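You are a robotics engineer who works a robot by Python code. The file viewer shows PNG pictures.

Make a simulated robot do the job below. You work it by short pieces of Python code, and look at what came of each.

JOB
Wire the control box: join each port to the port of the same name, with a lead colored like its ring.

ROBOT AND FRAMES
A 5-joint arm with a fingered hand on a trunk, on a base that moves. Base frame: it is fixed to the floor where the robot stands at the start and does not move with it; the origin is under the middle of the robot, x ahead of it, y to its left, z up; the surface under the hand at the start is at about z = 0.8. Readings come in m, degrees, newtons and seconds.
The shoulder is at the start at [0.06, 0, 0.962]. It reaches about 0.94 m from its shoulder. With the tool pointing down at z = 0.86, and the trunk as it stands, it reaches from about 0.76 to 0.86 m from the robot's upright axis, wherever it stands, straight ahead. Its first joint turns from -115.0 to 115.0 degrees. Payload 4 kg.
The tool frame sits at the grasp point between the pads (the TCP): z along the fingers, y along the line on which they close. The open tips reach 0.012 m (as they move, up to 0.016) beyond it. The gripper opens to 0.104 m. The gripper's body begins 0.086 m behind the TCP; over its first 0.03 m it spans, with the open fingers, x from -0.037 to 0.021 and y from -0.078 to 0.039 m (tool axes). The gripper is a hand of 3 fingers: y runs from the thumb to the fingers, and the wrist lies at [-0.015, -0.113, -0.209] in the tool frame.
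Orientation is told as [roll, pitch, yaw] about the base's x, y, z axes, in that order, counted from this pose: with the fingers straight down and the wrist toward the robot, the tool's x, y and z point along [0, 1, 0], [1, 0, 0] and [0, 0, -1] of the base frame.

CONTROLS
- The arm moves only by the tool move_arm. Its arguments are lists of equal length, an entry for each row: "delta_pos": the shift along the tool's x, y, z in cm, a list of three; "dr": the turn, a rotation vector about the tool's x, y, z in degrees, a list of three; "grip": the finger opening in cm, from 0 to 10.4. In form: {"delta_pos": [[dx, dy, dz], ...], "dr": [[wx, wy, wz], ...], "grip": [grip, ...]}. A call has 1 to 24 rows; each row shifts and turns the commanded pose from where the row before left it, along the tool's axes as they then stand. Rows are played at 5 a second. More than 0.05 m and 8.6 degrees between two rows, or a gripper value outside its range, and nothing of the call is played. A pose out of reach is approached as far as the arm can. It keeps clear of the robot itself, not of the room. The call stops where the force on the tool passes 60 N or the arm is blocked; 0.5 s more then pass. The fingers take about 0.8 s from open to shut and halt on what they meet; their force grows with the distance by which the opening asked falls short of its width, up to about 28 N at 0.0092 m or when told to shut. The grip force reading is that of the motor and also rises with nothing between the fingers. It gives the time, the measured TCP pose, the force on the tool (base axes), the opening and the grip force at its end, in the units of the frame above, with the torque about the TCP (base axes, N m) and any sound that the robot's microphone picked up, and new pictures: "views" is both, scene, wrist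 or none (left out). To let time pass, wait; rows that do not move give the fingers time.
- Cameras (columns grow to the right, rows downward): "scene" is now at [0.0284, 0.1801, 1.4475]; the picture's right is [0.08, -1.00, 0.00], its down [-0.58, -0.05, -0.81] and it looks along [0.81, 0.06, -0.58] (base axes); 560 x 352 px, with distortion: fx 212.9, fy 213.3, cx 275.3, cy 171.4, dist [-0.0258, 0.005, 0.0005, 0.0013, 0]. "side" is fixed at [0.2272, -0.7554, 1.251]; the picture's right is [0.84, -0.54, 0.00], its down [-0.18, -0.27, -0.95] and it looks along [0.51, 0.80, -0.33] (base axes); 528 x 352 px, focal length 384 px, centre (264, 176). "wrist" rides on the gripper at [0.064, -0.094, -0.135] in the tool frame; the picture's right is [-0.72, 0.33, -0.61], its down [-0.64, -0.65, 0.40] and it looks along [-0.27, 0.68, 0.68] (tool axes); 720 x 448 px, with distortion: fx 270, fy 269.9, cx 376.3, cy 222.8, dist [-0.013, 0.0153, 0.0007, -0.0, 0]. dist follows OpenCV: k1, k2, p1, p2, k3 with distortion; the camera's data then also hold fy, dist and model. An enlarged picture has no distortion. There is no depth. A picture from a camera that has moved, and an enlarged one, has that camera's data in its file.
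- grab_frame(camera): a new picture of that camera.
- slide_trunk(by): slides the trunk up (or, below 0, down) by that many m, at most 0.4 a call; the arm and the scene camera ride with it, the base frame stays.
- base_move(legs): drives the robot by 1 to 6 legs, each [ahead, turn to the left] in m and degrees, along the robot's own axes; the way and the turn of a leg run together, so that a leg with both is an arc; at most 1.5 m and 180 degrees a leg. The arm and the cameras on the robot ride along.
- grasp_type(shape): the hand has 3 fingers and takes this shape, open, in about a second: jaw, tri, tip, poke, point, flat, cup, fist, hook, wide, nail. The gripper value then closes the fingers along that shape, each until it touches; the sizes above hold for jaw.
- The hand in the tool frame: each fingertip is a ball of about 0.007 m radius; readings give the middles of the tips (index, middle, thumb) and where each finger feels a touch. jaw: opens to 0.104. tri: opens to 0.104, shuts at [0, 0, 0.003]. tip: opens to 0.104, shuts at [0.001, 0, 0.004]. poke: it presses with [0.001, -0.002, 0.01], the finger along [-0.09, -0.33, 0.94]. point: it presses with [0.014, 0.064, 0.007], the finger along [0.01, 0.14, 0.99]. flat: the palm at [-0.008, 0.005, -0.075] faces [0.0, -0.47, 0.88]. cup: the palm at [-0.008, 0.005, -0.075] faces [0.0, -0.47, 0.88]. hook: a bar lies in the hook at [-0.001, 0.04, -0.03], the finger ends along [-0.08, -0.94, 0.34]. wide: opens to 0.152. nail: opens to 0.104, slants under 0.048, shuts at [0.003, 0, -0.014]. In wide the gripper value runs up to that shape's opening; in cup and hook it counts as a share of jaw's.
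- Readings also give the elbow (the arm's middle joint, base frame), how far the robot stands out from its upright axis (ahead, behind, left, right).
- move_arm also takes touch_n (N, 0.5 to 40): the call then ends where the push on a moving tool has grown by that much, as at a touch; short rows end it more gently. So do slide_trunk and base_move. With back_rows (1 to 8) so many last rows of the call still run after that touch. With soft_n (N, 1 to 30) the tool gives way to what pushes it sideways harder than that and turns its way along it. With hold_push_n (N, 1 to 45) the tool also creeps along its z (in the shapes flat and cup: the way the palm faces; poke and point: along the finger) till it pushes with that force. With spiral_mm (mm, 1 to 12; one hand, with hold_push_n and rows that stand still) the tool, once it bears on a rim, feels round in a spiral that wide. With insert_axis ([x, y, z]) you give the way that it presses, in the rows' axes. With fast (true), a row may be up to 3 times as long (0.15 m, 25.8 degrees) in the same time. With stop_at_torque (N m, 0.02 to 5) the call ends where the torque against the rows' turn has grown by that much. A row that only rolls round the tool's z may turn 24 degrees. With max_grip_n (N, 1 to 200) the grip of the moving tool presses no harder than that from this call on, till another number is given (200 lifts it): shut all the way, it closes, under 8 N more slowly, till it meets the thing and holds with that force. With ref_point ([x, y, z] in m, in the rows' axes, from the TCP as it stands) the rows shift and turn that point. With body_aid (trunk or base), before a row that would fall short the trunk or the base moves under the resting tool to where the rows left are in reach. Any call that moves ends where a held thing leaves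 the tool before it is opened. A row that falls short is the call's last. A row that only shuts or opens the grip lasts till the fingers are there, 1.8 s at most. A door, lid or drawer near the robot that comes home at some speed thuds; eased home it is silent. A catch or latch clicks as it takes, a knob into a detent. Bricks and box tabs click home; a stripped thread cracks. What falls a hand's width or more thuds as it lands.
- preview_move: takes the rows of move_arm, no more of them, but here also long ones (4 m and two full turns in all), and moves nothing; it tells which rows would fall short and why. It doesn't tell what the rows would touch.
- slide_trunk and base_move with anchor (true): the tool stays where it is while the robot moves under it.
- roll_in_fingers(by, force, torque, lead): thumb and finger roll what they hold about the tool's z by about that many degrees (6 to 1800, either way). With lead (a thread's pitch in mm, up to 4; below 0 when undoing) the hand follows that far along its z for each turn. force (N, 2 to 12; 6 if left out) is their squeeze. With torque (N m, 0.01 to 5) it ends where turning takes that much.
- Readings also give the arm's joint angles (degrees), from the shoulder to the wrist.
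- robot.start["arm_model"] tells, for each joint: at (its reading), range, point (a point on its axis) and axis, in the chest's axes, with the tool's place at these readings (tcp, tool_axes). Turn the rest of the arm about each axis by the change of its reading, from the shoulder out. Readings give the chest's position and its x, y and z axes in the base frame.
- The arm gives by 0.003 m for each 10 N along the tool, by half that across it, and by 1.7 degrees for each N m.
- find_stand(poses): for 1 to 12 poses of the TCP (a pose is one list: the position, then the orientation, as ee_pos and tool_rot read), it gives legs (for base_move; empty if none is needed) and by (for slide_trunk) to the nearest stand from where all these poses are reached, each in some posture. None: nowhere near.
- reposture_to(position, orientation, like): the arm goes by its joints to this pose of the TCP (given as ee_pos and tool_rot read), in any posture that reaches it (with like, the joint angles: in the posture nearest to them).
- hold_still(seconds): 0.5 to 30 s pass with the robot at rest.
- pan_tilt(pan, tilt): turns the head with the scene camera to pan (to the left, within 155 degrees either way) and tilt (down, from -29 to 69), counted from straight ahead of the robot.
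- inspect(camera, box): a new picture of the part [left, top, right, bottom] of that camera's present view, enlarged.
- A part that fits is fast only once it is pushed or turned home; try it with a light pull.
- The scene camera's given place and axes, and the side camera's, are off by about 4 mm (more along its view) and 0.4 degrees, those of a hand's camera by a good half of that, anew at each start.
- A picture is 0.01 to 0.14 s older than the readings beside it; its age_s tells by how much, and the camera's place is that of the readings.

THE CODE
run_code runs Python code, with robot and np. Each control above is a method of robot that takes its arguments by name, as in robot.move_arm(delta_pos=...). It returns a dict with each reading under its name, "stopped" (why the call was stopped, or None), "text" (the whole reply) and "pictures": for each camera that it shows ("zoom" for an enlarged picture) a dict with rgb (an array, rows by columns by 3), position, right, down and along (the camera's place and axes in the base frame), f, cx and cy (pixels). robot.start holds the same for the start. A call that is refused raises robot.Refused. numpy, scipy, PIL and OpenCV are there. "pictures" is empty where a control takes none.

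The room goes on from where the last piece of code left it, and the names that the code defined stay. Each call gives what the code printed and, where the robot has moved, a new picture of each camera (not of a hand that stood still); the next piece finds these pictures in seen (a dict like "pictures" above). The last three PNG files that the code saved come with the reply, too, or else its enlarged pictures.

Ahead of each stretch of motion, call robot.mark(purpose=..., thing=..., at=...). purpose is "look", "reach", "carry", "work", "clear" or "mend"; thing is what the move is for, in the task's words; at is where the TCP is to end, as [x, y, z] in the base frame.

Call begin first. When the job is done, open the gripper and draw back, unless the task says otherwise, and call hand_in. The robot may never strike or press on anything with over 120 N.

Request:
begin()

```text
The code runs in /workdir/runs/start0.
time: 0.0
ee_pos: [0.5618, 0.3702, 1.2028]
tool_rot: [0.3, 0.0, 34.6]
force: [-0.5, 0.0, 0.0]
moment: [-0.01, 0.01, 0.01]
gripper_width: 0.1034
finger_force: 0.1
shape: jaw
fingertips: [[0.0061, 0.0579, 0.0031], [-0.0113, 0.0585, 0.0033], [0.0001, -0.0586, 0.0021]]
joint angles: [-35.0, 28.9, 0.0, 38.4, 0.0, 75.6, 0.5]
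elbow: [0.222, 0.1118, 1.2408]
trunk travel left (down, up): [-0.475, 0.515]
robot x, y, heading: [0.0021, 0.0016, 0.2]
stands out: [0.636, 0.286, 0.419, 0.326]
chest position: [0.0007, -0.0003, 0.9616]
chest axes: [[1.0, 0.0, 0.0], [0.0, 1.0, -0.0002], [0.0, 0.0002, 1.0]]
head pan, tilt: [4.5, 35.7]
at 0 s; pictures: scene, wrist, side
```

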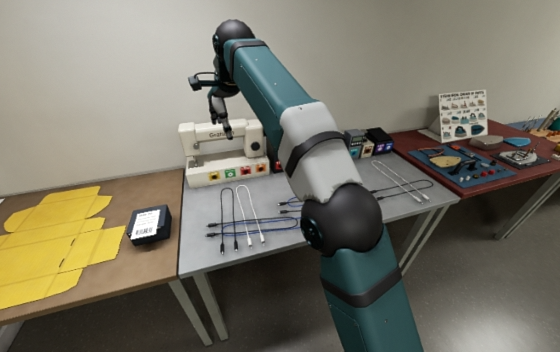

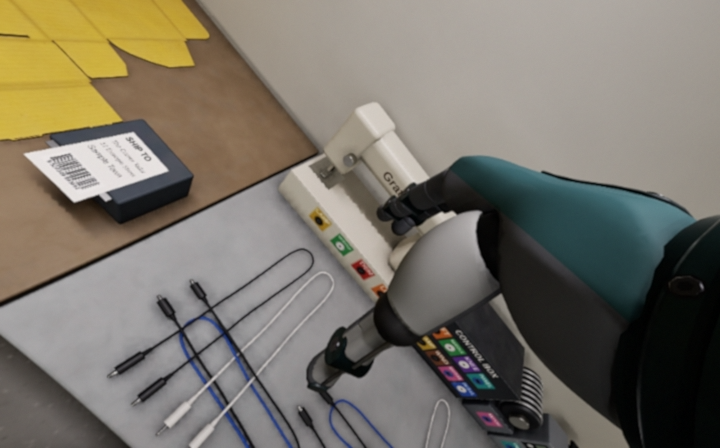

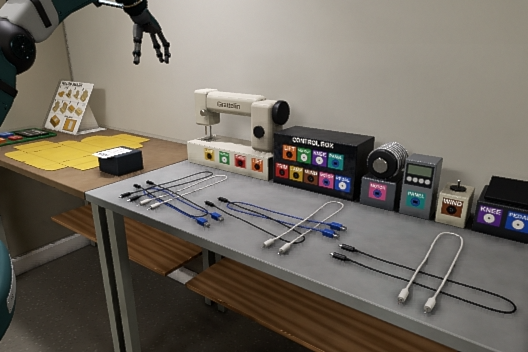

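```python
import cv2
from PIL import Image
print({k:(v if k not in('pictures','text') else '') for k,v in robot.start.items()})
def save(p,name,scale=1):
    im=p['rgb'] if isinstance(p,dict) else p
    if scale!=1: im=cv2.resize(im,None,fx=scale,fy=scale,interpolation=cv2.INTER_CUBIC)
    Image.fromarray(im).save(name)
r=robot.inspect(camera='side',box=[180,120,290,195]); save(r['pictures']['zoom'],'a.png'); print(r['pictures']['zoom']['rgb'].shape, {k:v for k,v in r['pictures']['zoom'].items() if k!='rgb'})
r=robot.inspect(camera='side',box=[265,125,385,205]); save(r['pictures']['zoom'],'b.png')
r=robot.inspect(camera='side',box=[355,140,528,250]); save(r['pictures']['zoom'],'c.png')
```

```text
{'stopped': None, 'text': '', 'time': 0.0, 'ee_pos': [0.5618, 0.3702, 1.2028], 'tool_rot': [0.3, 0.0, 34.6], 'force': [-0.5, 0.0, 0.0], 'moment': [-0.01, 0.01, 0.01], 'gripper_width': 0.1034, 'finger_force': 0.1, 'shape': 'jaw', 'fingertips': [[0.0061, 0.0579, 0.0031], [-0.0113, 0.0585, 0.0033], [0.0001, -0.0586, 0.0021]], 'joint angles': [-35.0, 28.9, 0.0, 38.4, 0.0, 75.6, 0.5], 'elbow': [0.222, 0.1118, 1.2408], 'trunk travel left (down, up)': [-0.475, 0.515], 'robot x, y, heading': [0.0021, 0.0016, 0.2], 'stands out': [0.636, 0.286, 0.419, 0.326], 'chest position': [0.0007, -0.0003, 0.9616], 'chest axes': [[1.0, 0.0, 0.0], [0.0, 1.0, -0.0002], [0.0, 0.0002, 1.0]], 'head pan, tilt': [4.5, 35.7], 'pictures': '', 'arm_model': {'at': [-34.99, 28.93, 0.0, 38.43, 0.0, 75.64, 0.5], 'range': [[-112.0, 112.0], [-18.0, 155.0], [0.0, 0.0], [2.0, 147.0], [0.0, 0.0], [-115.0, 115.0], [-172.0, 172.0]], 'point': [[0.06, -0.0001, -0.0999], [0.06, -0.0002, 0.0001], [0.1003, 0.0281, 0.0892], [0.2213, 0.1127, 0.279], [0.2953, 0.1645, 0.3572], [0.4776, 0.292, 0.4501], [0.5121, 0.3162, 0.3942]],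 'axis': [[0.0, 0.0002, -1.0], [-0.5734, 0.8193, 0.0001], [0.0, 0.0, 0.0], [-0.5734, 0.8193, 0.0001], [0.0, 0.0, 0.0], [-0.5734, 0.8193, 0.0001], [0.4931, 0.3452, -0.7985]], 'slides': [False, False, False, False, False, False, False], 'tcp': [0.5619, 0.3698, 0.241], 'tool_axes': [[-0.5677, 0.8232, 0.0053], [0.8232, 0.5677, 0.0001], [-0.0029, 0.0045, -1.0]]}}
(352, 528, 3) {'position': array([ 0.2272, -0.7554,  1.251 ]), 'right': array([ 0.8417, -0.54  ,  0.    ]), 'down': array([-0.1757, -0.2739, -0.9456]), 'along': array([ 0.5106,  0.7959, -0.3254]), 'f': 1804.0, 'cx': 400.1, 'cy': 262.8, 'age_s': 0.039}
at 0 s; pictures: a.png, b.png, c.png
```

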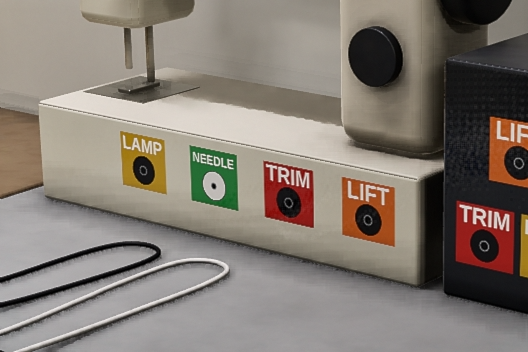

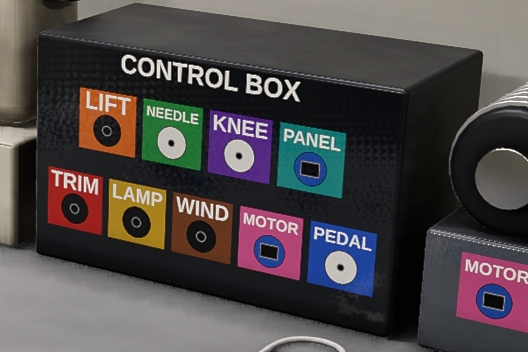

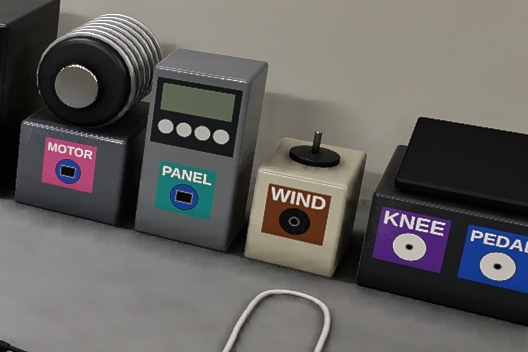

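```python
r=robot.inspect(camera='side',box=[110,160,240,240]); save(r['pictures']['zoom'],'a.png',2)
r=robot.inspect(camera='side',box=[205,185,360,270]); save(r['pictures']['zoom'],'b.png',2)
r=robot.inspect(camera='side',box=[320,215,528,330]); save(r['pictures']['zoom'],'c.png',2)
```

```text
at 0 s; pictures: a.png, b.png, c.png
```

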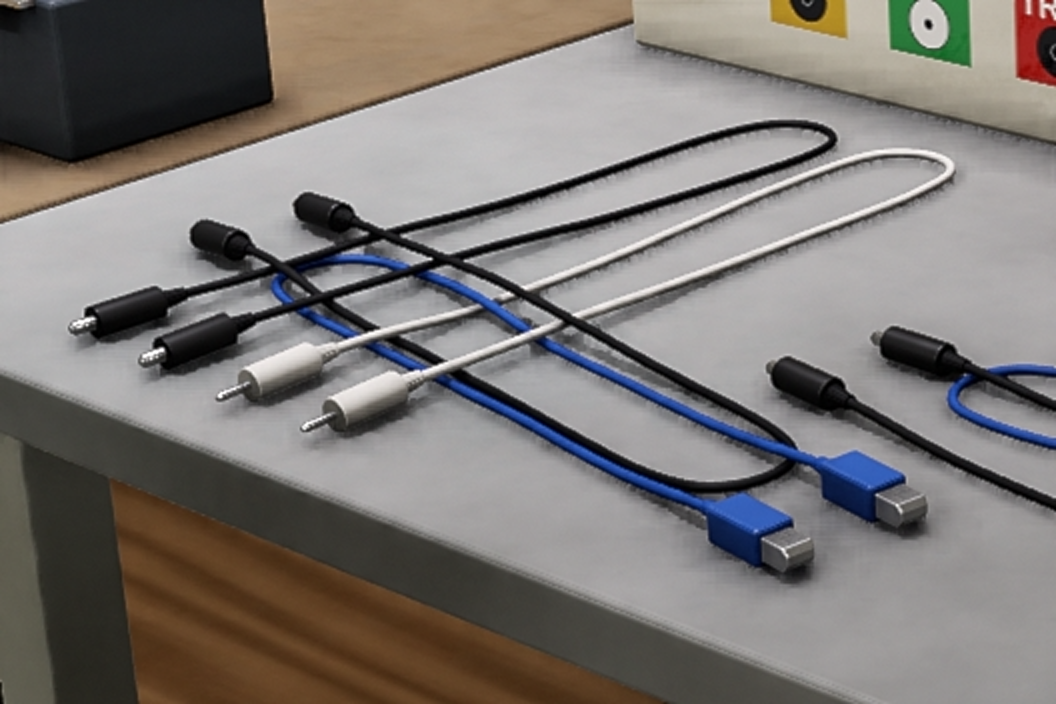

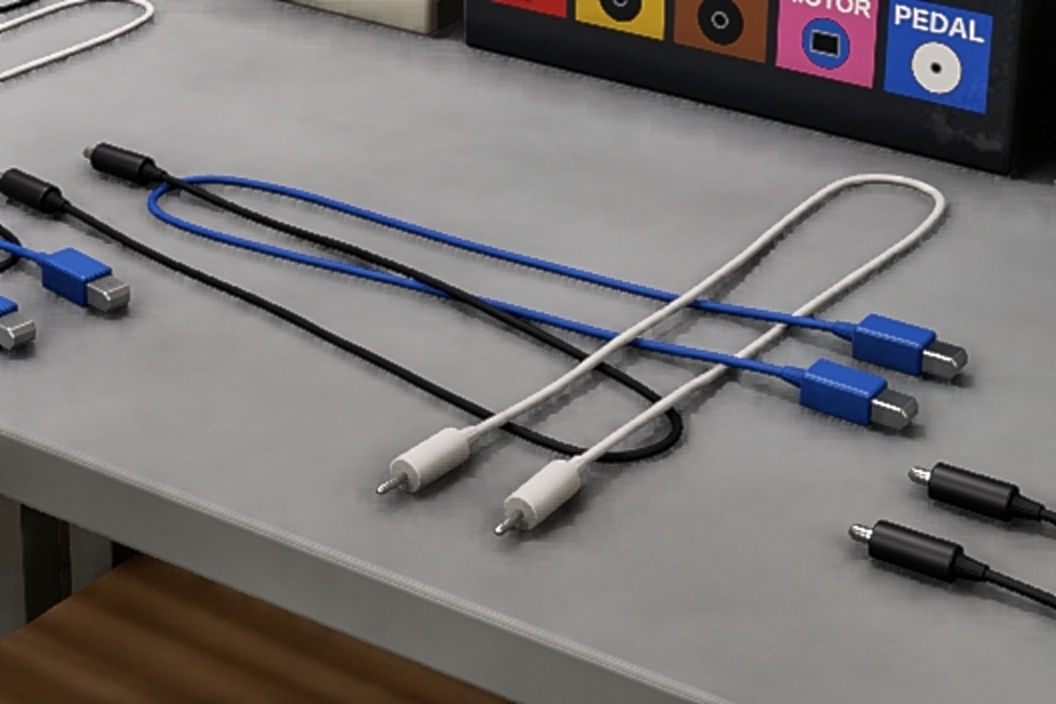

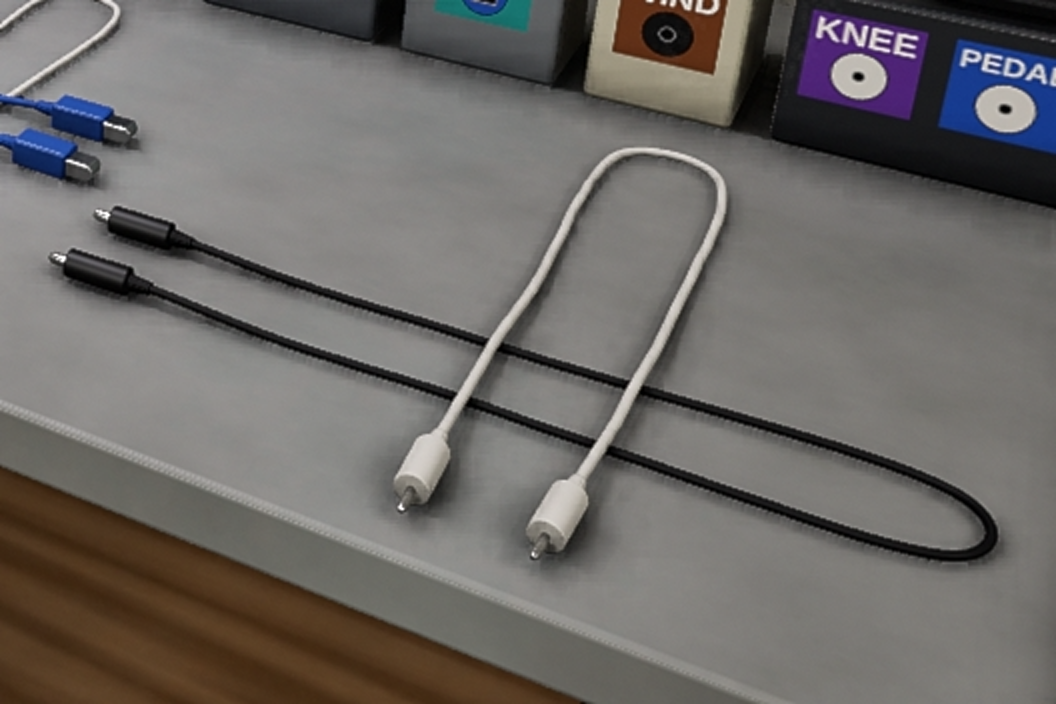

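```python
r=robot.inspect(camera='scene',box=[180,155,320,260]); save(r['pictures']['zoom'],'a.png',2)
r=robot.inspect(camera='scene',box=[330,120,470,220]); save(r['pictures']['zoom'],'b.png',2)
r=robot.inspect(camera='wrist',box=[90,240,350,448]); save(r['pictures']['zoom'],'c.png',2)
print(robot.start['text'])
```

```text
time: 0.0
ee_pos: [0.5618, 0.3702, 1.2028]
tool_rot: [0.3, 0.0, 34.6]
force: [-0.5, 0.0, 0.0]
moment: [-0.01, 0.01, 0.01]
gripper_width: 0.1034
finger_force: 0.1
shape: jaw
fingertips: [[0.0061, 0.0579, 0.0031], [-0.0113, 0.0585, 0.0033], [0.0001, -0.0586, 0.0021]]
joint angles: [-35.0, 28.9, 0.0, 38.4, 0.0, 75.6, 0.5]
elbow: [0.222, 0.1118, 1.2408]
trunk travel left (down, up): [-0.475, 0.515]
robot x, y, heading: [0.0021, 0.0016, 0.2]
stands out: [0.636, 0.286, 0.419, 0.326]
chest position: [0.0007, -0.0003, 0.9616]
chest axes: [[1.0, 0.0, 0.0], [0.0, 1.0, -0.0002], [0.0, 0.0002, 1.0]]
head pan, tilt: [4.5, 35.7]
at 0 s; pictures: a.png, b.png, c.png
```

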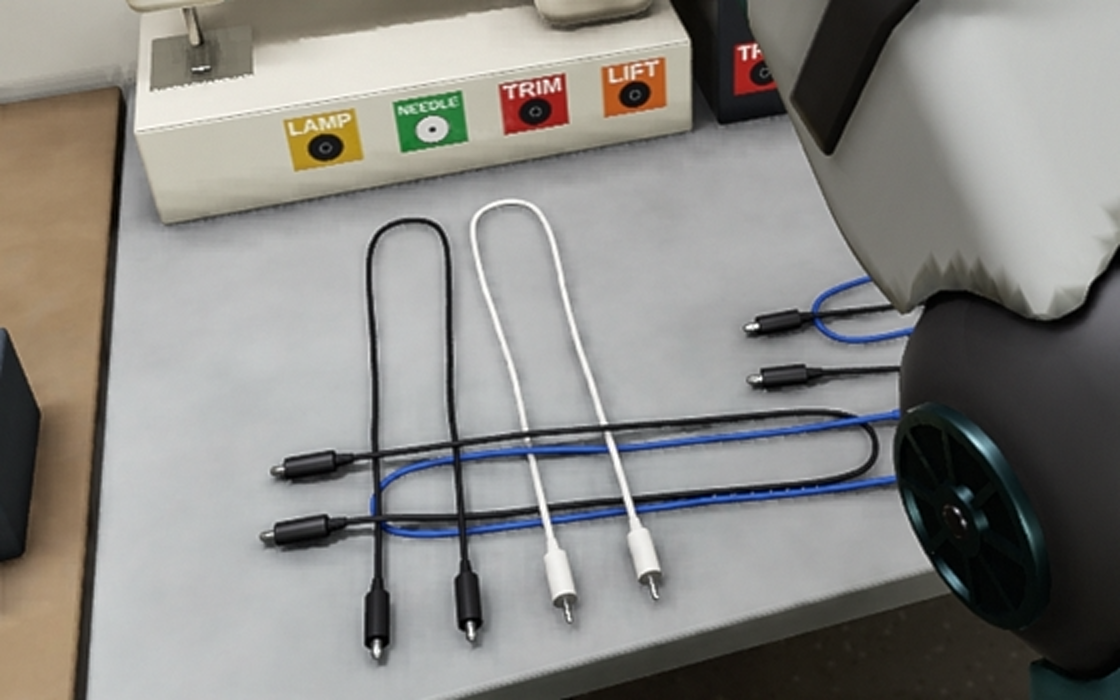

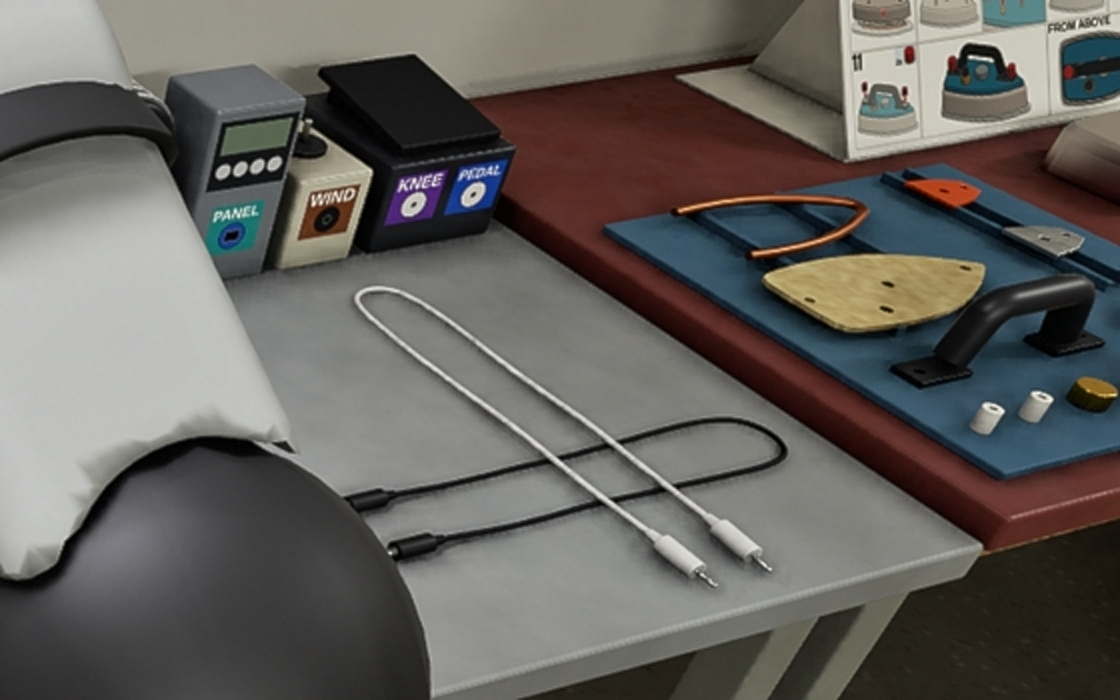

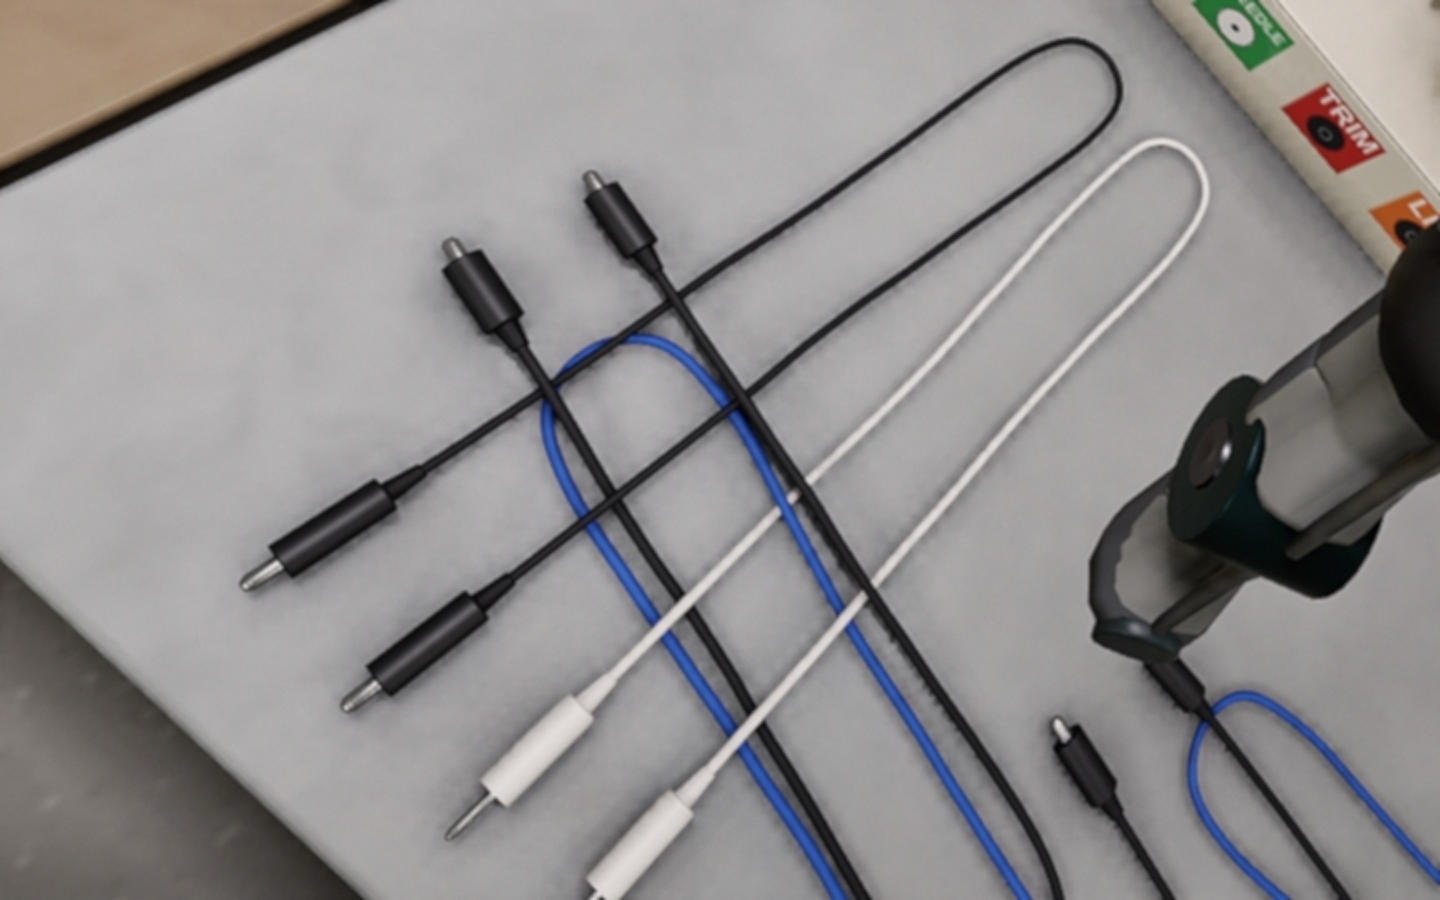

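```python
import time
r=robot.inspect(camera='side',box=[90,0,210,80]); save(r['pictures']['zoom'],'a.png',2)
r=robot.inspect(camera='scene',box=[165,65,275,145]); save(r['pictures']['zoom'],'b.png',2)
print({k:v for k,v in r['pictures']['zoom'].items() if k!='rgb'})
print({k:v for k,v in robot.start['pictures']['scene'].items() if k!='rgb'})
print({k:v for k,v in robot.start['pictures']['wrist'].items() if k!='rgb'})
r=robot.inspect(camera='wrist',box=[280,130,560,420]); save(r['pictures']['zoom'],'c.png',1.5)
print({k:v for k,v in r['pictures']['zoom'].items() if k!='rgb'})
print([m for m in dir(robot) if not m.startswith('_')])
import os; print(os.cpu_count())
```

```text
{'position': array([0.0284, 0.1801, 1.4475]), 'right': array([ 7.880e-02, -9.969e-01,  2.000e-04]), 'down': array([-0.5815, -0.0461, -0.8123]), 'along': array([ 0.8097,  0.0639, -0.5833]), 'f': 915.6, 'cx': 521.6, 'cy': 463.4, 'age_s': 0.042}
{'position': array([0.0284, 0.1801, 1.4475]), 'right': array([ 7.880e-02, -9.969e-01,  2.000e-04]), 'down': array([-0.5815, -0.0461, -0.8123]), 'along': array([ 0.8097,  0.0639, -0.5833]), 'f': 212.9, 'cx': 275.3, 'cy': 171.4, 'fy': 213.3, 'dist': array([-0.0258,  0.005 ,  0.0005,  0.0013,  0.    ]), 'model': 'radial', 'age_s': 0.042}
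{'position': array([0.4469, 0.3682, 1.3383]), 'right': array([ 0.6794, -0.4082,  0.6097]), 'down': array([-0.1748, -0.8972, -0.4058]), 'along': array([ 0.7127,  0.1691, -0.6809]), 'f': 270.0, 'cx': 376.3, 'cy': 222.8, 'fy': 269.9, 'dist': array([-0.013 ,  0.0153,  0.0007, -0.    ,  0.    ]), 'model': 'radial', 'age_s': 0.052}
{'position': array([0.4469, 0.3682, 1.3383]), 'right': array([ 0.6794, -0.4082,  0.6097]), 'down': array([-0.1748, -0.8972, -0.4058]), 'along': array([ 0.7127,  0.1691, -0.6809]), 'f': 418.1, 'cx': 292.0, 'cy': 144.1, 'age_s': 0.052}
['Refused', 'start']
2
at 0 s; pictures: a.png, b.png, c.png
```

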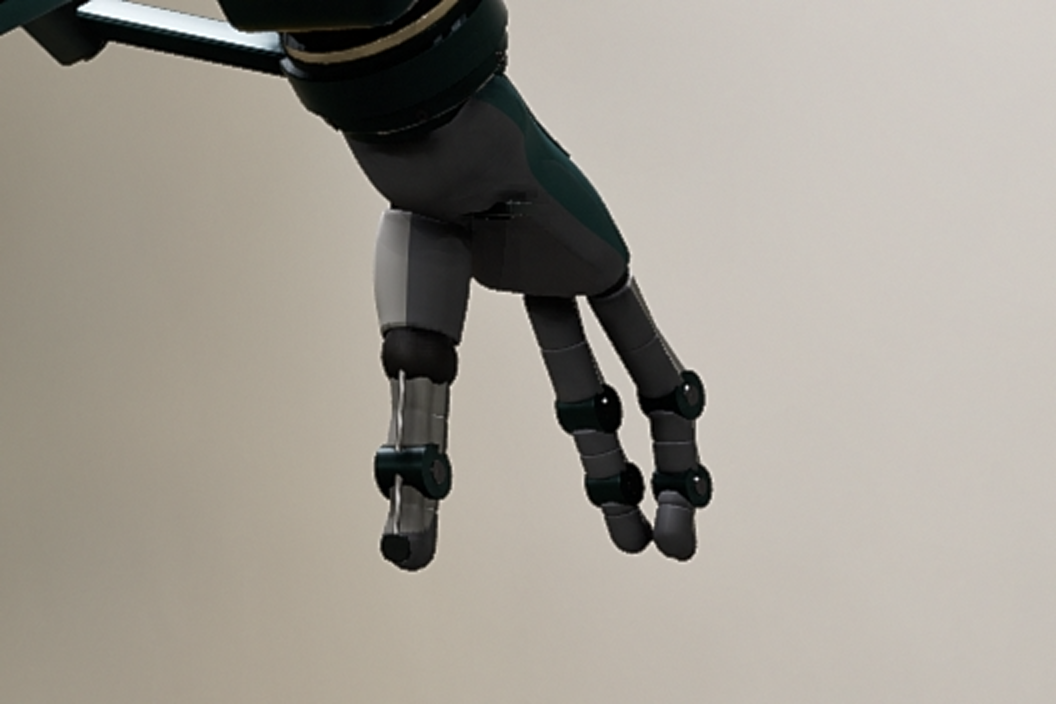

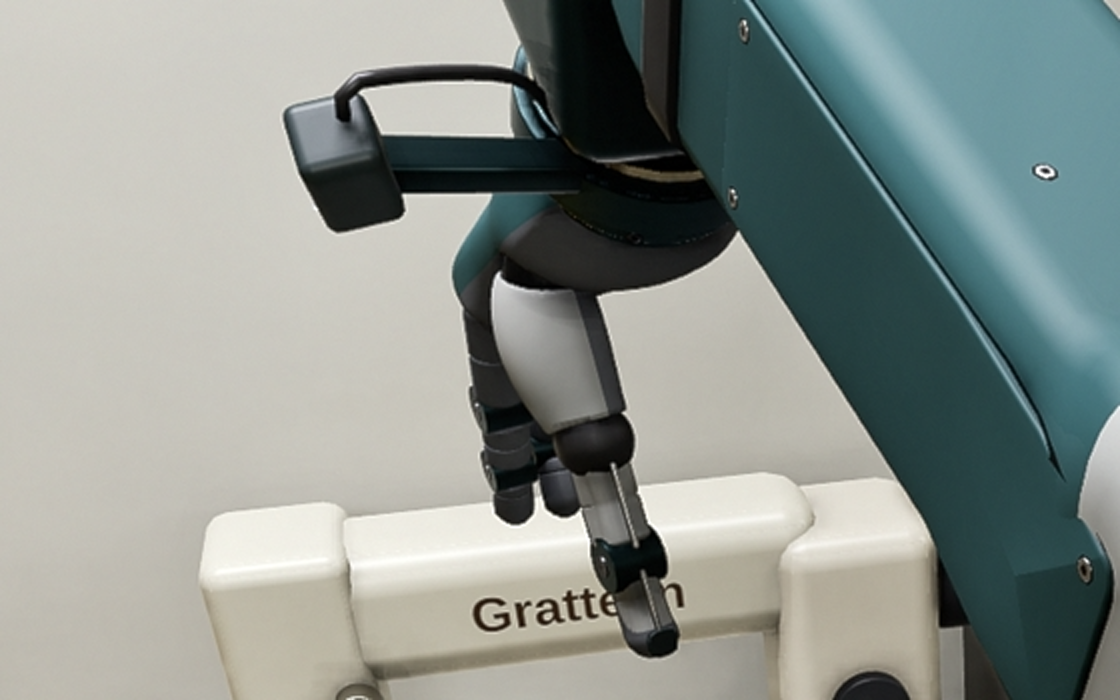

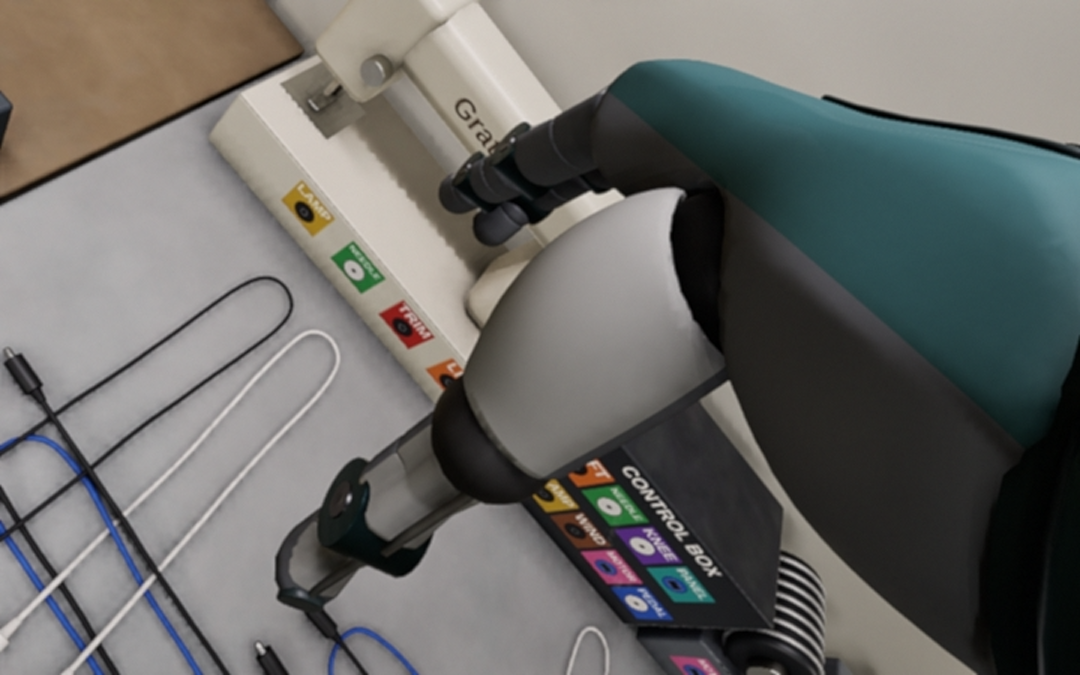

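```python
import pickle
from scipy.spatial.transform import Rotation as Rot
from scipy.optimize import least_squares
np.set_printoptions(precision=4,suppress=True,linewidth=160)
SZ={'scene':(560,352),'side':(528,352),'wrist':(720,448)}
class View:
    def __init__(s,p,name=''):
        s.rgb=p['rgb']; s.c=np.array(p['position'],float); R=np.array([p['right'],p['down'],p['along']],float).T
        u,_,vt=np.linalg.svd(R); s.R=u@vt; s.f=p['f']; s.cx=p['cx']; s.cy=p['cy']; s.name=name
    def proj(s,P):
        q=(np.asarray(P,float)-s.c)@s.R
        return np.stack([s.f*q[...,0]/q[...,2]+s.cx,s.f*q[...,1]/q[...,2]+s.cy],-1)
    def ray(s,uv):
        uv=np.asarray(uv,float)
        d=np.stack([(uv[...,0]-s.cx)/s.f,(uv[...,1]-s.cy)/s.f,np.ones(uv.shape[:-1])],-1)@s.R.T
        return d/np.linalg.norm(d,axis=-1,keepdims=True)
    def on_plane(s,uv,p0,n):
        d=s.ray(uv); t=((np.asarray(p0)-s.c)@n)/(d@n); return s.c+d*np.asarray(t)[...,None]
    def on_z(s,uv,z): return s.on_plane(uv,[0,0,z],np.array([0,0,1.]))
def mosaic(cam,box,k=6):
    W,H=SZ[cam]; w,h=W/k,H/k
    nx=max(1,int(np.ceil((box[2]-box[0]-w)/(w*0.85)))+1); ny=max(1,int(np.ceil((box[3]-box[1]-h)/(h*0.85)))+1)
    tiles=[]
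    for y in np.linspace(box[1],max(box[1],box[3]-h),ny):
        for x in np.linspace(box[0],max(box[0],box[2]-w),nx):
            tiles.append(robot.inspect(camera=cam,box=[float(x),float(y),float(min(x+w,W)),float(min(y+h,H))])['pictures']['zoom'])
    f=np.median([t['f'] for t in tiles])
    x0=min(-t['cx']*f/t['f'] for t in tiles); x1=max((W-t['cx'])*f/t['f'] for t in tiles)
    y0=min(-t['cy']*f/t['f'] for t in tiles); y1=max((H-t['cy'])*f/t['f'] for t in tiles)
    OW,OH=int(x1-x0),int(y1-y0); acc=np.zeros((OH,OW,3),np.float32); ww=np.zeros((OH,OW),np.float32)
    wt=np.minimum(np.minimum(np.arange(W),np.arange(W)[::-1])[None,:],np.minimum(np.arange(H),np.arange(H)[::-1])[:,None]).astype(np.float32)+.01
    for t in tiles:
        s=f/t['f']; M=np.array([[s,0,-t['cx']*s-x0],[0,s,-t['cy']*s-y0]])
        w_=cv2.warpAffine(wt,M,(OW,OH)); acc+=cv2.warpAffine(t['rgb'].astype(np.float32),M,(OW,OH),flags=cv2.INTER_CUBIC)*w_[...,None]; ww+=w_
    p=dict(tiles[0]); p['rgb']=np.clip(acc/np.maximum(ww,1e-6)[...,None],0,255).astype(np.uint8); p['f']=f; p['cx']=-x0; p['cy']=-y0
    return View(p,cam)
t=time.time()
S0=mosaic('side',[80,120,528,352]); print(S0.rgb.shape,time.time()-t)
C0=mosaic('scene',[170,110,480,290]); print(C0.rgb.shape,time.time()-t)
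W0=mosaic('wrist',[0,150,560,448],4); print(W0.rgb.shape,time.time()-t)
save(S0.rgb,'S0.png'); save(C0.rgb,'C0.png'); save(W0.rgb,'W0.png')
```

```text
(1391, 2686, 3) 20.253987073898315
(1085, 1866, 3) 31.803650379180908
(1191, 2203, 3) 45.18845748901367
at 0 s; pictures: C0.png
```

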